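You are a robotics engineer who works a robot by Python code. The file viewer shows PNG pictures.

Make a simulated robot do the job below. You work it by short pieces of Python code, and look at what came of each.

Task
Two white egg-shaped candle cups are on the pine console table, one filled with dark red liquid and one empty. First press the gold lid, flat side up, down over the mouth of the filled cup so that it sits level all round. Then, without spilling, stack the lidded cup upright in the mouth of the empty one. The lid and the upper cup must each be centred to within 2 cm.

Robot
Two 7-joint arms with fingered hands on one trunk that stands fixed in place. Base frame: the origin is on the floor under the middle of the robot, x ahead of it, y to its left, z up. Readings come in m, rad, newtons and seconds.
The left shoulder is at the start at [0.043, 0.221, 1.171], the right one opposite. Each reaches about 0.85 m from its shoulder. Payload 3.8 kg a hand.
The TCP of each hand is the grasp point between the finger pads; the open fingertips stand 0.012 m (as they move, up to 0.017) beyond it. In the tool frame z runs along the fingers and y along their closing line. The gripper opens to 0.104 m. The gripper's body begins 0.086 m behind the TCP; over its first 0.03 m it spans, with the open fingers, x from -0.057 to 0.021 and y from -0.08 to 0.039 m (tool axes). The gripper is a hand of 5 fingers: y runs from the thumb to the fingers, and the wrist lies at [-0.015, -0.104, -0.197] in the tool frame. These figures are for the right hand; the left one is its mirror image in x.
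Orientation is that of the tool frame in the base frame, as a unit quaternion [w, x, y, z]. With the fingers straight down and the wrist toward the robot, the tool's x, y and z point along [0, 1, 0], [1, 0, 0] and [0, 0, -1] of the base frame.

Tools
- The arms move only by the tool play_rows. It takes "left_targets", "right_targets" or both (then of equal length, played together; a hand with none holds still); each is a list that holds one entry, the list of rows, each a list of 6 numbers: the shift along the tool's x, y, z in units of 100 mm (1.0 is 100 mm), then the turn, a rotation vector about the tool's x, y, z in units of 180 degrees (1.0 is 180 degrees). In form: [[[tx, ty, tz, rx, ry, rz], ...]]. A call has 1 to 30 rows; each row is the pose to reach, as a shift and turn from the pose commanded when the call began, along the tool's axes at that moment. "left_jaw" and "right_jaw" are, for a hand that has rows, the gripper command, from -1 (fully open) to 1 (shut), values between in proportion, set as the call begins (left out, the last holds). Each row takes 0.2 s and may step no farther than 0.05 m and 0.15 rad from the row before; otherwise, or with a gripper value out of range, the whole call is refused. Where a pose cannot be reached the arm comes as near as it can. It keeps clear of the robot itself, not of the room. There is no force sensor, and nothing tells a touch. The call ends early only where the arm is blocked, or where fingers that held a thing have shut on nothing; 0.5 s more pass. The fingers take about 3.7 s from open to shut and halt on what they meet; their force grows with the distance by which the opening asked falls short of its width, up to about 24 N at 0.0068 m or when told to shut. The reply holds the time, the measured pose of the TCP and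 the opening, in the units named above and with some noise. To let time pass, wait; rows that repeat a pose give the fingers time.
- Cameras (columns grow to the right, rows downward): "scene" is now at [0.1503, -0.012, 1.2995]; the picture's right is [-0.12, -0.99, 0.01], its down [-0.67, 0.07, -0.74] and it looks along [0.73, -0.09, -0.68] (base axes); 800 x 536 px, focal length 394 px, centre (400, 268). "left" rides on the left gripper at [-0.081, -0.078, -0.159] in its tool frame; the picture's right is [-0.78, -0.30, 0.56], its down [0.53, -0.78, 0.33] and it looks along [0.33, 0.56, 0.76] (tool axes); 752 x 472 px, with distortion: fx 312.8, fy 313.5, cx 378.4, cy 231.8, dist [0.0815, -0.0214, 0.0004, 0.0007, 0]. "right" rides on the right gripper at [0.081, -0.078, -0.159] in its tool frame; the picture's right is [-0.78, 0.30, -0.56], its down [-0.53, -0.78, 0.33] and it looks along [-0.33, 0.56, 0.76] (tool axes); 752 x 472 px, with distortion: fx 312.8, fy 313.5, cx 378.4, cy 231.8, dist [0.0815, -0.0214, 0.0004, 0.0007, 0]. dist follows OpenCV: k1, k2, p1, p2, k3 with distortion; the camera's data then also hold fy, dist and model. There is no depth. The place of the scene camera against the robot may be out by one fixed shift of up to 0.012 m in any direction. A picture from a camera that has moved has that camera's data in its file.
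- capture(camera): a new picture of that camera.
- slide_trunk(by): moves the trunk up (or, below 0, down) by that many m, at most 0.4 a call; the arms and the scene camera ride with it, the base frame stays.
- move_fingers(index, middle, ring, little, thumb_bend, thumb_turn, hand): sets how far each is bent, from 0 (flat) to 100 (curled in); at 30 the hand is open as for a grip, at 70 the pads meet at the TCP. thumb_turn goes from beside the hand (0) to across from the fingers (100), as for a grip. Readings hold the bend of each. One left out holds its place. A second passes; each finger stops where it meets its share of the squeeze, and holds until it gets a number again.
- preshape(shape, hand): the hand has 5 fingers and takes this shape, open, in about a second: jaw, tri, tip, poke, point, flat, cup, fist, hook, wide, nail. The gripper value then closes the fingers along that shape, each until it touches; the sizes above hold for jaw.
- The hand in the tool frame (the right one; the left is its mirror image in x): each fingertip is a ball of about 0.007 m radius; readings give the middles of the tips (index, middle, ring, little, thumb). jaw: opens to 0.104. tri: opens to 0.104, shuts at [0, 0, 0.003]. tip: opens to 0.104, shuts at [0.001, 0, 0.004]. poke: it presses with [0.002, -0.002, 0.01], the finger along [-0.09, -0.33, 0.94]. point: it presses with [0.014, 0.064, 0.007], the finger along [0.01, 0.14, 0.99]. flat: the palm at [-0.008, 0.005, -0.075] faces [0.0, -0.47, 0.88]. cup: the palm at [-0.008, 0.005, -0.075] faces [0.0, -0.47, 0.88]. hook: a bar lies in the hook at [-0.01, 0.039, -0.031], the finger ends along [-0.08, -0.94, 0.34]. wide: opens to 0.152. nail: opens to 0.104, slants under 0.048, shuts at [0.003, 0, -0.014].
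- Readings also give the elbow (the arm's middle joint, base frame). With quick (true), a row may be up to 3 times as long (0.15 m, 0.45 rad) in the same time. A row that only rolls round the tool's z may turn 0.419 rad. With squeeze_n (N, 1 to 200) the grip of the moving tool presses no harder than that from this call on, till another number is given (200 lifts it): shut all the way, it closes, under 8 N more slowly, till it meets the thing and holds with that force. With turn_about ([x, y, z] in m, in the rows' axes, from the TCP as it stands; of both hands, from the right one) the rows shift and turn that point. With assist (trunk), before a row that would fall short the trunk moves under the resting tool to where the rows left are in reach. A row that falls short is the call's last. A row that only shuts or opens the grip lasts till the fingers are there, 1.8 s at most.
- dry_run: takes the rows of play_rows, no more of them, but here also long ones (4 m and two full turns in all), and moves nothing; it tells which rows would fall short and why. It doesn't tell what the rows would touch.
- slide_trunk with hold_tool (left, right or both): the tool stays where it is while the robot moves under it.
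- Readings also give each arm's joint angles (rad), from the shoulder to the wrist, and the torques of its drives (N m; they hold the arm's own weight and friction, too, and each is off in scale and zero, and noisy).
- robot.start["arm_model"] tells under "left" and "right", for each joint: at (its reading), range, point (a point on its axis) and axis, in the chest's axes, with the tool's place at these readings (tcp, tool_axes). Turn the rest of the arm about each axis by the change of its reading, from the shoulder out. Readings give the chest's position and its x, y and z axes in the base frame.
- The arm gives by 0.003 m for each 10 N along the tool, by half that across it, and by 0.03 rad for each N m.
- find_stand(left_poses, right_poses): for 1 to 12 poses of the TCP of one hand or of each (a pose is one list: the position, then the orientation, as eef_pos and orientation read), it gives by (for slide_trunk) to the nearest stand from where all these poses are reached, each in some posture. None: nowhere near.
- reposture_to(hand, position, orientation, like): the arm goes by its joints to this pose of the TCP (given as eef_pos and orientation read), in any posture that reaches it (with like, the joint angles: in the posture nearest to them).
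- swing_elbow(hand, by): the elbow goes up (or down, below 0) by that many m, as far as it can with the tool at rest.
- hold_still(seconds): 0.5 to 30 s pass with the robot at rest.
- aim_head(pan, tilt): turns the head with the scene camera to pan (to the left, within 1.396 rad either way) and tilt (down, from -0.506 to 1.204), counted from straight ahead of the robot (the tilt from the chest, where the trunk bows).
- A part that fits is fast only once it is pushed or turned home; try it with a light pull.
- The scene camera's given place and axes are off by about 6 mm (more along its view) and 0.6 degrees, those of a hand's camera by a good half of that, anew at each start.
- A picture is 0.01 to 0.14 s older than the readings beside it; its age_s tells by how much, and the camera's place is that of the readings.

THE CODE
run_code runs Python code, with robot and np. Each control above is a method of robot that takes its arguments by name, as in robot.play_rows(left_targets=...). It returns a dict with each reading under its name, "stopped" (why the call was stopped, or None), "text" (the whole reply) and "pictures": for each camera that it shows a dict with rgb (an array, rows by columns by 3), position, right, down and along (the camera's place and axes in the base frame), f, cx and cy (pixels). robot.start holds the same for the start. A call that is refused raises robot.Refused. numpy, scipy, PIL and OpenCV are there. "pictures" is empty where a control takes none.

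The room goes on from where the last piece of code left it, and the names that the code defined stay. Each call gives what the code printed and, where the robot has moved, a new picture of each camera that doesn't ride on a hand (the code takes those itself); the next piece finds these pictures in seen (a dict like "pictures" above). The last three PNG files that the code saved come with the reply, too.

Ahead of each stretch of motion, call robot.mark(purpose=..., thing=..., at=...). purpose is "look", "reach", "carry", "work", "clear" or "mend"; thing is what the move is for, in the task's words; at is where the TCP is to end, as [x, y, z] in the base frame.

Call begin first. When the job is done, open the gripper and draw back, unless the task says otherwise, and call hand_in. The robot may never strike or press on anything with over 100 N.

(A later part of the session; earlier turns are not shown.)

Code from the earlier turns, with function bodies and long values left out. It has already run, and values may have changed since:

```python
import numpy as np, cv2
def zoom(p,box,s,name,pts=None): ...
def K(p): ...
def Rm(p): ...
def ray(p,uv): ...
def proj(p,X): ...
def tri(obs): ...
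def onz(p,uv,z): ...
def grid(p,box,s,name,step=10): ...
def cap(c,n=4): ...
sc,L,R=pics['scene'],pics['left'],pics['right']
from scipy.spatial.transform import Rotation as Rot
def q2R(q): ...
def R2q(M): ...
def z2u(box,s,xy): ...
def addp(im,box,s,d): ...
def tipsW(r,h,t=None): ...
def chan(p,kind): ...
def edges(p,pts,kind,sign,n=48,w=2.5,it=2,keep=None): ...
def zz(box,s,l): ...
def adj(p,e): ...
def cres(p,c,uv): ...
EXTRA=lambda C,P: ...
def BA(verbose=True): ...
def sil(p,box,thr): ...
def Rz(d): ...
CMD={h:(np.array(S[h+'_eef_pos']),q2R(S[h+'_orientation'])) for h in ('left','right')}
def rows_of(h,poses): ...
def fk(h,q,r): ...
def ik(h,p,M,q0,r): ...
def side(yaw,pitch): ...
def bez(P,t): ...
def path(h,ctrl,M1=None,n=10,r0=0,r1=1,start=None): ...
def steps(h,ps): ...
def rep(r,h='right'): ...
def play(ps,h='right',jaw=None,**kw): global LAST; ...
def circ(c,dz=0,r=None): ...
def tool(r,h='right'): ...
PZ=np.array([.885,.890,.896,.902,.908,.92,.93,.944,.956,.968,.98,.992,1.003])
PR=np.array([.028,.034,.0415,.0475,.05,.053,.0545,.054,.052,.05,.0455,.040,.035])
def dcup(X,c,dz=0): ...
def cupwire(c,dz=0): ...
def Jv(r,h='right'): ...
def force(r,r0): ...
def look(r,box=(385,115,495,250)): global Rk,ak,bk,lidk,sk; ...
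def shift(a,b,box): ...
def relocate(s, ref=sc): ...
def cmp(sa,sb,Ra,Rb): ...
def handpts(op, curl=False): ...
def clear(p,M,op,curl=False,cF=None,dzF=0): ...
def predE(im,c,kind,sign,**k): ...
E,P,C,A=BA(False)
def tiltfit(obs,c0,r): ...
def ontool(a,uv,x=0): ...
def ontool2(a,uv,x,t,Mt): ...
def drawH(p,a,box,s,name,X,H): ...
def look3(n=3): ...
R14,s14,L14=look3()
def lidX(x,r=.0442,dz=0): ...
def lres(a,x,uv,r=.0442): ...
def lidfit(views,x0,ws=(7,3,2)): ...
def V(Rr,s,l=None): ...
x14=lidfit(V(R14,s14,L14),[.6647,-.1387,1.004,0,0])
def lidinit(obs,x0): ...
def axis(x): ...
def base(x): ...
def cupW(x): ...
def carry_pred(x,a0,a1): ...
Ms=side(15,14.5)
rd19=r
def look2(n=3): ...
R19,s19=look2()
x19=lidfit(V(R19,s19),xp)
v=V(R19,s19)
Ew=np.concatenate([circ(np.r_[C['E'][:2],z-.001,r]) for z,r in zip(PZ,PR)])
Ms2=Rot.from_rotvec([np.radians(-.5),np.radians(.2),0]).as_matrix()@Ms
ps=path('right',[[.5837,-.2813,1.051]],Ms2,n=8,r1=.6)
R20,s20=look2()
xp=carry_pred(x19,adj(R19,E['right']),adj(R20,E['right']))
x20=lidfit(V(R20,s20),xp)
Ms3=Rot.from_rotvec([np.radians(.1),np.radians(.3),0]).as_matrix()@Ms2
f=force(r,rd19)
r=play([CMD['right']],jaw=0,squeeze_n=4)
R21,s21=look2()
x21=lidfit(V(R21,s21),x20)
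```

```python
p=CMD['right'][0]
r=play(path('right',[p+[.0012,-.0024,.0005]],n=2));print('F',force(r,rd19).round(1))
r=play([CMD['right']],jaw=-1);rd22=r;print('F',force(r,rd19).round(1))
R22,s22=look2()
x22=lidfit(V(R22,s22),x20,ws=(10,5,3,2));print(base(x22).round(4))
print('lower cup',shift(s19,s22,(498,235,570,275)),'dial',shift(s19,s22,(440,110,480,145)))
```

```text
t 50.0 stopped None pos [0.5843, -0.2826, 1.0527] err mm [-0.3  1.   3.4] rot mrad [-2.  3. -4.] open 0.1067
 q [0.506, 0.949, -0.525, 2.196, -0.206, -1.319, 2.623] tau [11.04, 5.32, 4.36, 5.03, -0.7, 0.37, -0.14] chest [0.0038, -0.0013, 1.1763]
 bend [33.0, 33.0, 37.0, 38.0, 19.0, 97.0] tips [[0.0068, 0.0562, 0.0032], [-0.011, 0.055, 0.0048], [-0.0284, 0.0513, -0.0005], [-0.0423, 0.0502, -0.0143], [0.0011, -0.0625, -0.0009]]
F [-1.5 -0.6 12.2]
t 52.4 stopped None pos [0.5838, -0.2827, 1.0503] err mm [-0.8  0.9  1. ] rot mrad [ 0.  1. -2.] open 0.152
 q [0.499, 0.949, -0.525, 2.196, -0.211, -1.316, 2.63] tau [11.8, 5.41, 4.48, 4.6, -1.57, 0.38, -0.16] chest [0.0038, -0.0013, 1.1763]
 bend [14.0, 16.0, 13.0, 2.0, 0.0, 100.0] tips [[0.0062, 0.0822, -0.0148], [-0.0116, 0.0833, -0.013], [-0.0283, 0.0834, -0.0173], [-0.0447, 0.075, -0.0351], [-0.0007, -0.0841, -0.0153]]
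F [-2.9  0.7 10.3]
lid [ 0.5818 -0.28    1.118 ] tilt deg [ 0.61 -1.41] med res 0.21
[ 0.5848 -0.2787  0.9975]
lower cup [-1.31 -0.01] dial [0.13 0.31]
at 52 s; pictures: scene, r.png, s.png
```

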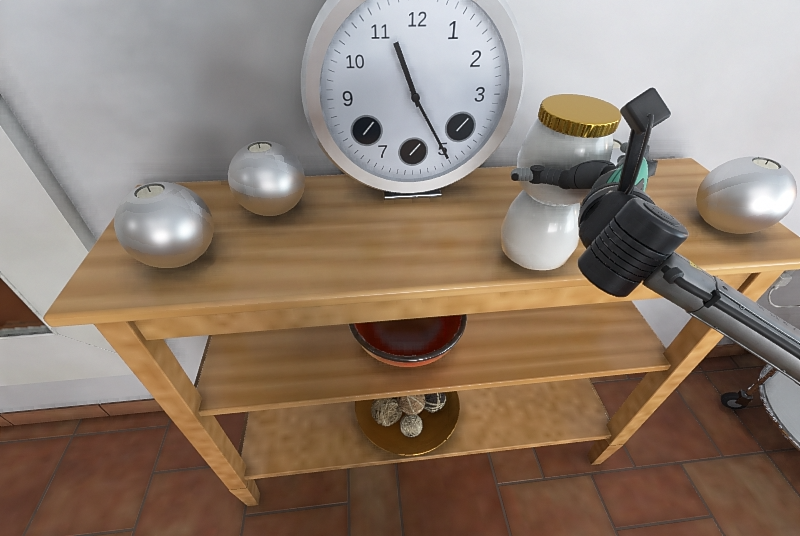

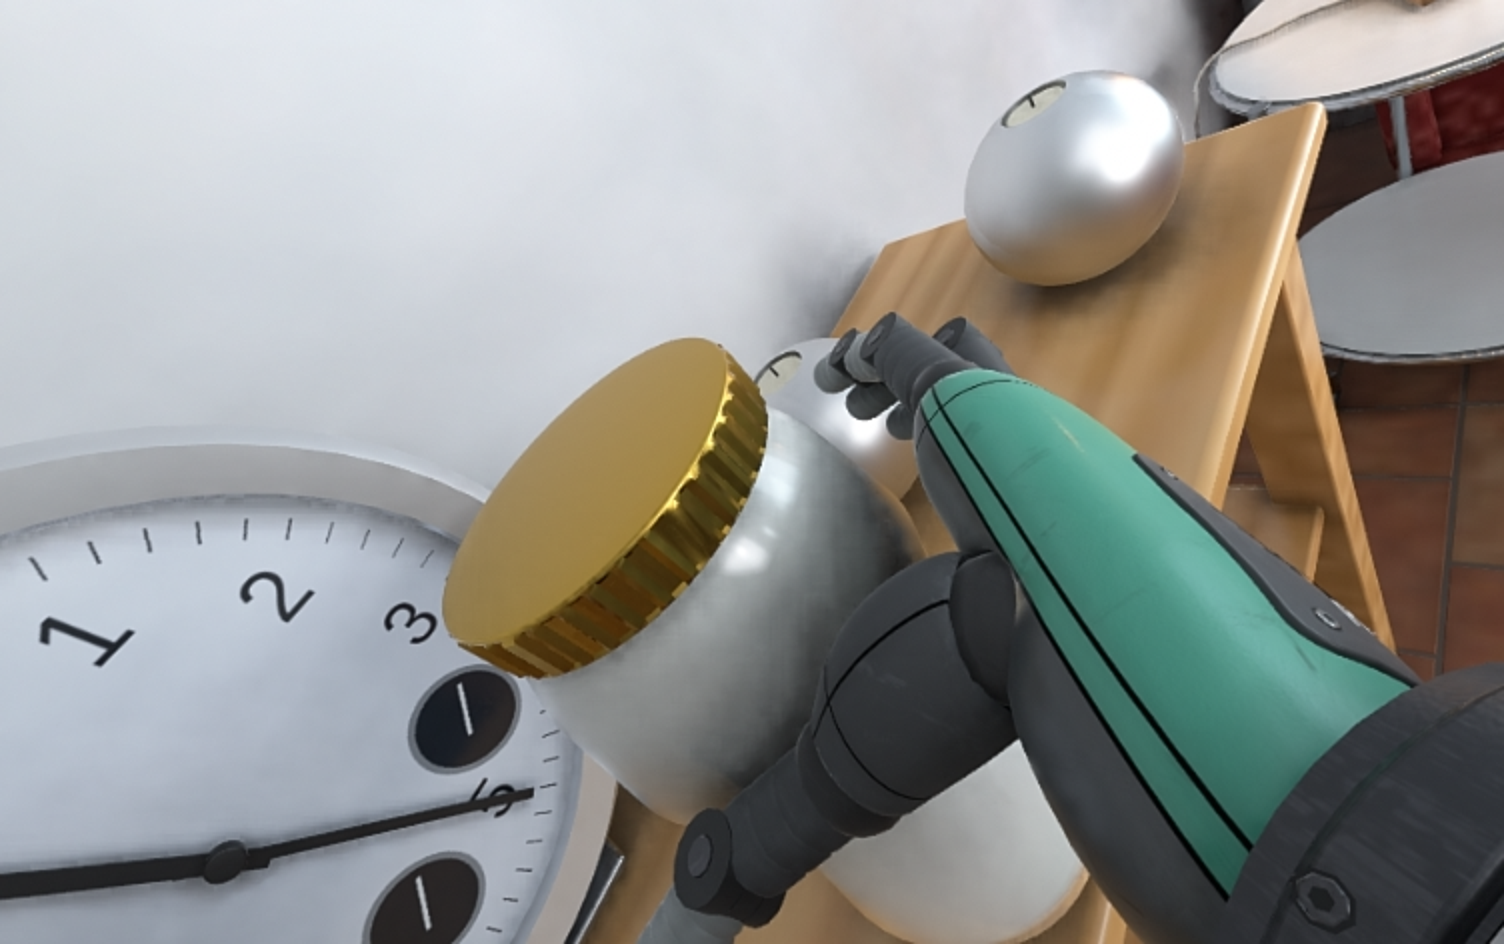

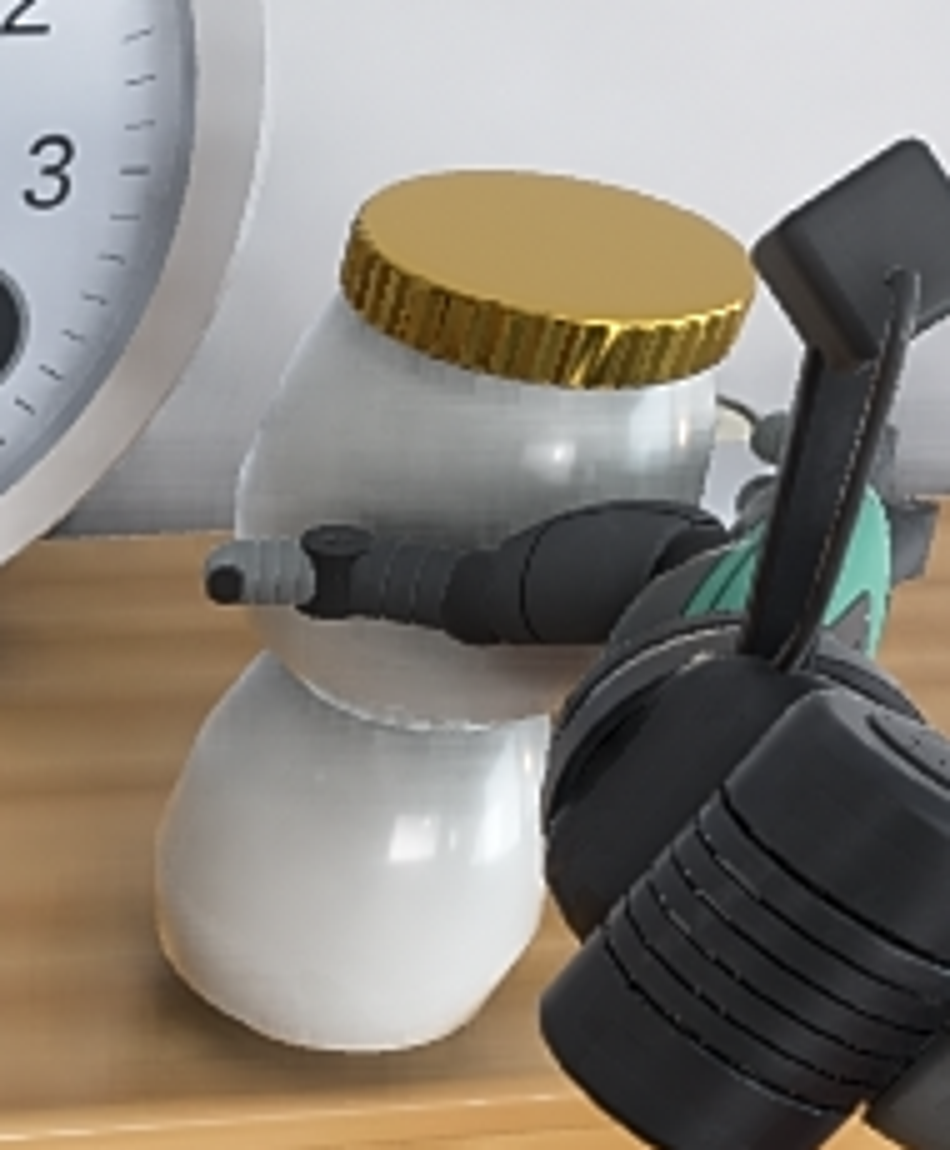

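```python
p=CMD['right'][0];end=np.array([.455,-.335,1.065]);Me=side(25,35)
ps=path('right',[p+[-.085,-.005,0],end],Me,n=11,r0=.3);print(steps('right',ps))
cs=np.array([.584,-.279,1.0,.032])
cl=[clear(q,Mx,.152,cF=cs,dzF=.114) for q,Mx in ps]
for (q,Mx),c in zip(ps,cl): print(q.round(3),c)
d=robot.dry_run(right_targets=[rows_of('right',ps)])['text'];assert 'every row' in d,d
assert all(cl[i+1][0]>=cl[i][0] for i in range(len(cl)-1))
robot.mark(purpose='clear',thing='lidded cup',at=[float(a) for a in end])
r=play(ps);rd23=r
R23,s23=look2()
x23=lidfit(V(R23,s23),x22,ws=(6,3,2));print(base(x23).round(4))
```

```text
(np.float64(0.0176), 0.068)
[ 0.578 -0.284  1.049] [0.009 0.026 0.045 0.125 0.173]
[ 0.568 -0.285  1.049] [0.017 0.032 0.05  0.125 0.183]
[ 0.555 -0.287  1.05 ] [0.028 0.042 0.057 0.125 0.197]
[ 0.539 -0.29   1.051] [0.038 0.054 0.067 0.127 0.212]
[ 0.523 -0.294  1.052] [0.047 0.066 0.078 0.131 0.225]
[ 0.506 -0.3    1.054] [0.058 0.076 0.092 0.135 0.239]
[ 0.491 -0.308  1.056] [0.07  0.086 0.106 0.14  0.251]
[ 0.477 -0.316  1.059] [0.083 0.096 0.119 0.146 0.262]
[ 0.467 -0.324  1.061] [0.094 0.106 0.131 0.15  0.27 ]
[ 0.459 -0.331  1.064] [0.102 0.113 0.139 0.154 0.276]
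[ 0.455 -0.335  1.065] [0.108 0.118 0.144 0.156 0.279]
Traceback (most recent call last):
  File "code41", line 7, in <module>
    d=robot.dry_run(right_targets=[rows_of('right',ps)])['text'];assert 'every row' in d,d
                                                                        ^^^^^^^^^^^^^^^^
AssertionError: right hand would fall short: row 7, 8, 9, 10, 11 (row 7: joint 4 at its end (1 is at the shoulder); short by 0.005 m and 0.017 rad; the last pose is in reach with the trunk moved by 0.05 m; with assist the robot looks for a place from which the rows are in reach)
right fingertips at the last pose, as now bent (base frame): [[0.481, -0.412, 1.078], [0.475, -0.416, 1.063], [0.463, -0.422, 1.052], [0.437, -0.425, 1.048], [0.408, -0.263, 1.074]]
at 52 s; pictures: scene
```

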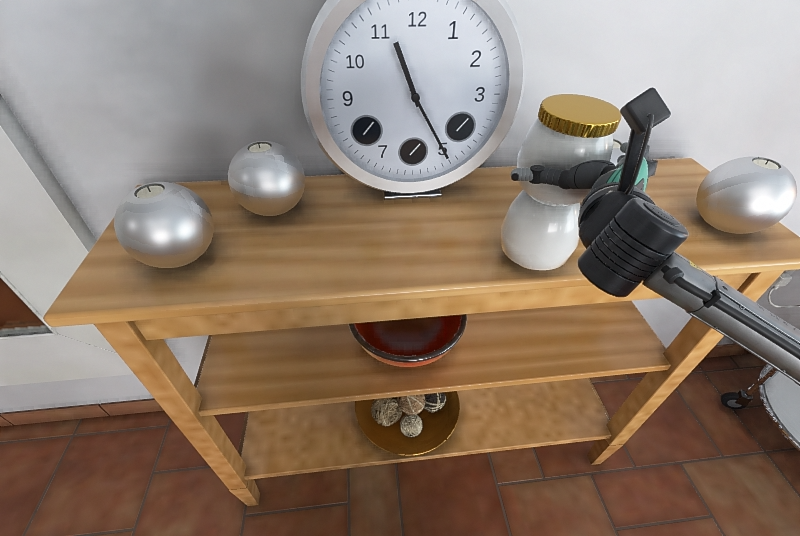

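```python
cands=[]
for c1,end,yaw,pit in [([-.075,-.012,0],[.47,-.40,1.04],45,45),([-.07,-.015,0],[.47,-.42,1.02],45,40),([-.07,-.015,0],[.48,-.42,1.05],50,55),([-.06,-.015,0],[.49,-.44,1.03],55,40)]:
    ps=path('right',[p+c1,end],side(yaw,pit),n=12,r0=.1)
    cl=np.array([clear(q,Mx,.152,cF=cs,dzF=.114) for q,Mx in ps])
    d=robot.dry_run(right_targets=[rows_of('right',ps)])['text']
    print(end,steps('right',ps),cl[:,0],cl.min(0),d[:110]);cands.append((ps,'every row' in d))
```

```text
[0.47, -0.4, 1.04] (np.float64(0.0192), 0.091) [0.01  0.017 0.025 0.035 0.045 0.058 0.072 0.086 0.1   0.112 0.121 0.127] [0.01  0.027 0.046 0.125 0.173] every row is in reach
right fingertips at the last pose, as now bent (base frame): [[0.523, -0.461, 1.055], [0
[0.47, -0.42, 1.02] (np.float64(0.021), 0.084) [0.01  0.017 0.024 0.033 0.044 0.057 0.073 0.089 0.105 0.119 0.13  0.136] [0.01  0.027 0.047 0.116 0.174] every row is in reach
right fingertips at the last pose, as now bent (base frame): [[0.523, -0.482, 1.034], [0
[0.48, -0.42, 1.05] (np.float64(0.0201), 0.114) [0.01  0.016 0.024 0.032 0.043 0.056 0.071 0.086 0.101 0.115 0.125 0.132] [0.01  0.027 0.047 0.125 0.173] every row is in reach
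right fingertips at the last pose, as now bent (base frame): [[0.54, -0.475, 1.066], [0.
[0.49, -0.44, 1.03] (np.float64(0.0214), 0.101) [0.01  0.015 0.021 0.028 0.039 0.053 0.07  0.088 0.106 0.122 0.134 0.142] [0.01  0.028 0.047 0.125 0.174] every row is in reach
right fingertips at the last pose, as now bent (base frame): [[0.553, -0.492, 1.044], [0
at 52 s; pictures: scene
```

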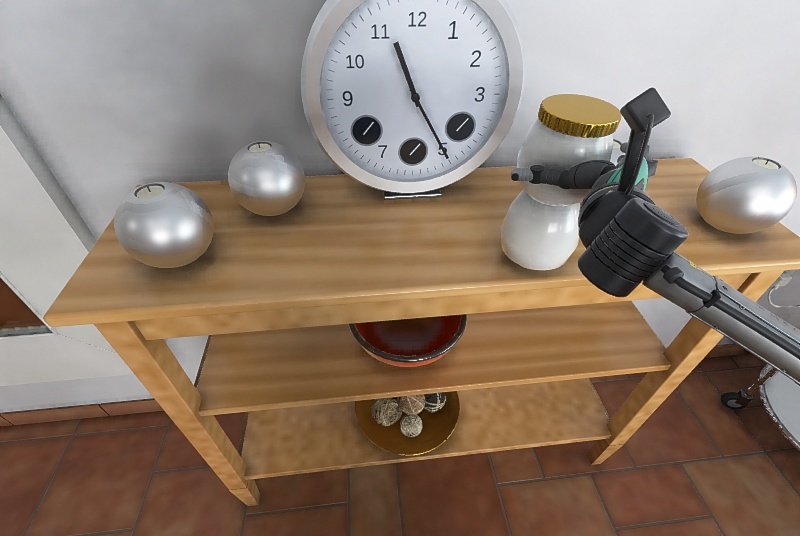

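```python
robot.mark(purpose='clear',thing='lidded cup',at=[.47,-.40,1.04])
r=play(cands[0][0]);rd23=r
R23,s23=look2()
x23=lidfit(V(R23,s23)[1:],x22,ws=(6,4,3));print(base(x23).round(4))
for n,b in dict(lid=(535,90,622,140),lower=(498,235,570,275),dial=(440,110,480,145)).items(): print(n,shift(s22,s23,b))
for n,b in dict(ball1=(115,178,215,270),ball2=(228,135,305,218),ball4=(700,155,795,236),dial=(348,110,390,160)).items(): print(n,shift(sc,s23,b))
```

```text
t 55.2 stopped None pos [0.4697, -0.3989, 1.0402] err mm [-0.3  1.1  0.2] rot mrad [ 5. -4.  1.] open 0.152
 q [0.454, 2.257, -0.709, 2.246, 0.548, -0.185, 2.583] tau [7.24, 8.76, 4.42, -3.48, -0.48, -0.26, -0.13] chest [0.004, -0.0012, 1.1759]
 bend [14.0, 16.0, 13.0, 1.0, 0.0, 100.0] tips [[0.0062, 0.0822, -0.0148], [-0.0116, 0.0833, -0.013], [-0.0283, 0.0834, -0.0173], [-0.0457, 0.0757, -0.0351], [-0.0007, -0.0841, -0.0153]]
lid [ 0.5806 -0.2786  1.1187] tilt deg [ 0.54 -1.67] med res 0.2
[ 0.5841 -0.2774  0.9983]
lid [ 0.4 -0.7]
lower [ 0.16 -0.47]
dial [ 0.19 -0.55]
ball1 [-0.3  -0.74]
ball2 [-0.04 -0.65]
ball4 [-27.41  -2.15]
dial [ 0.07 -0.91]
at 55 s; pictures: scene, r.png, s.png
```

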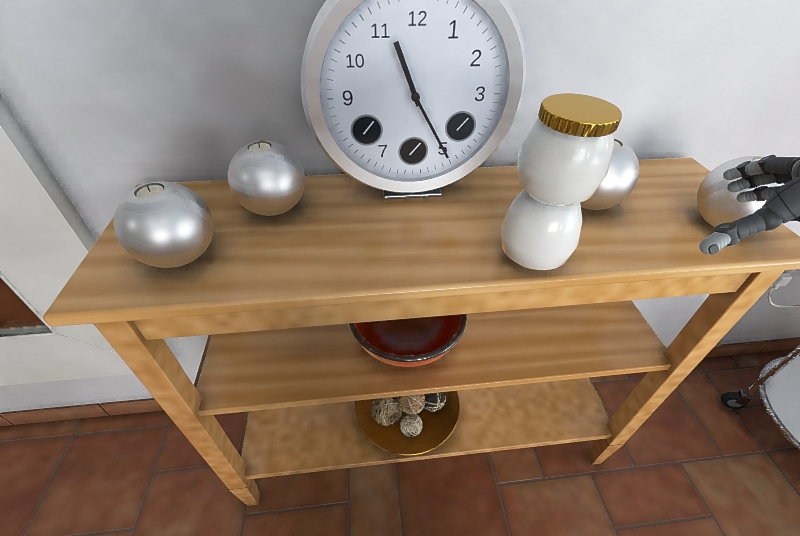

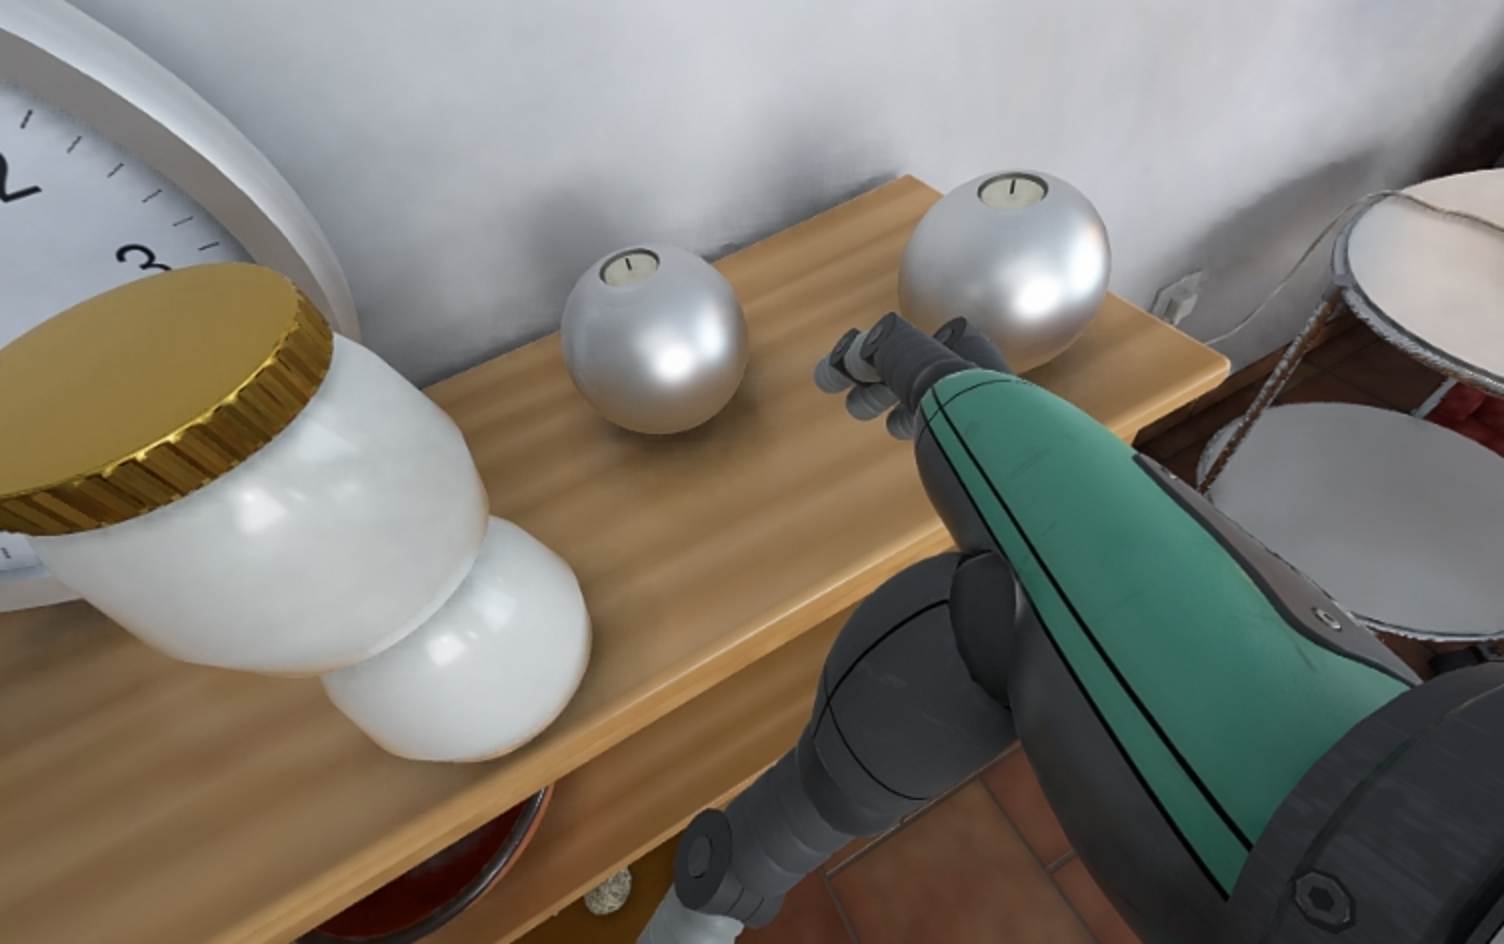

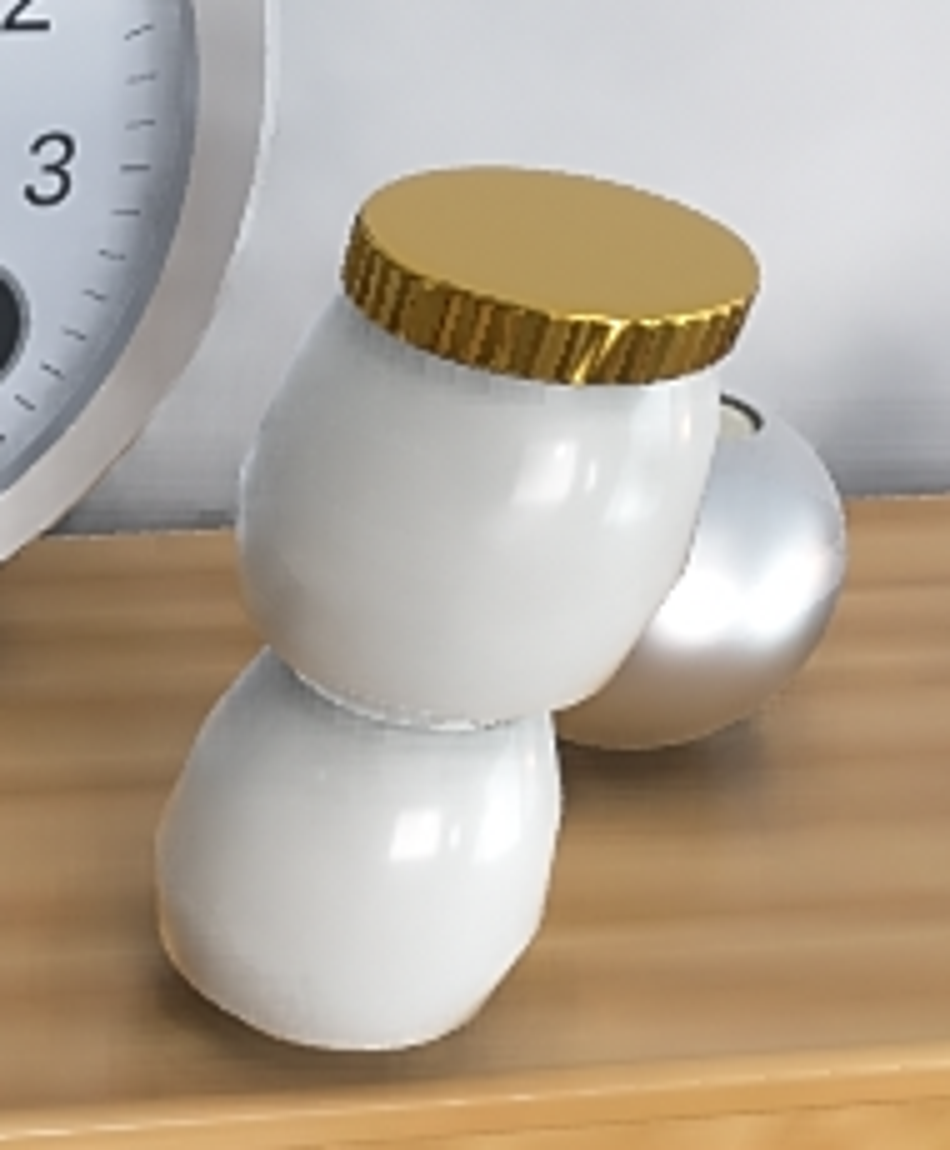

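Request:
hand_in()

```text
Handed in.
```

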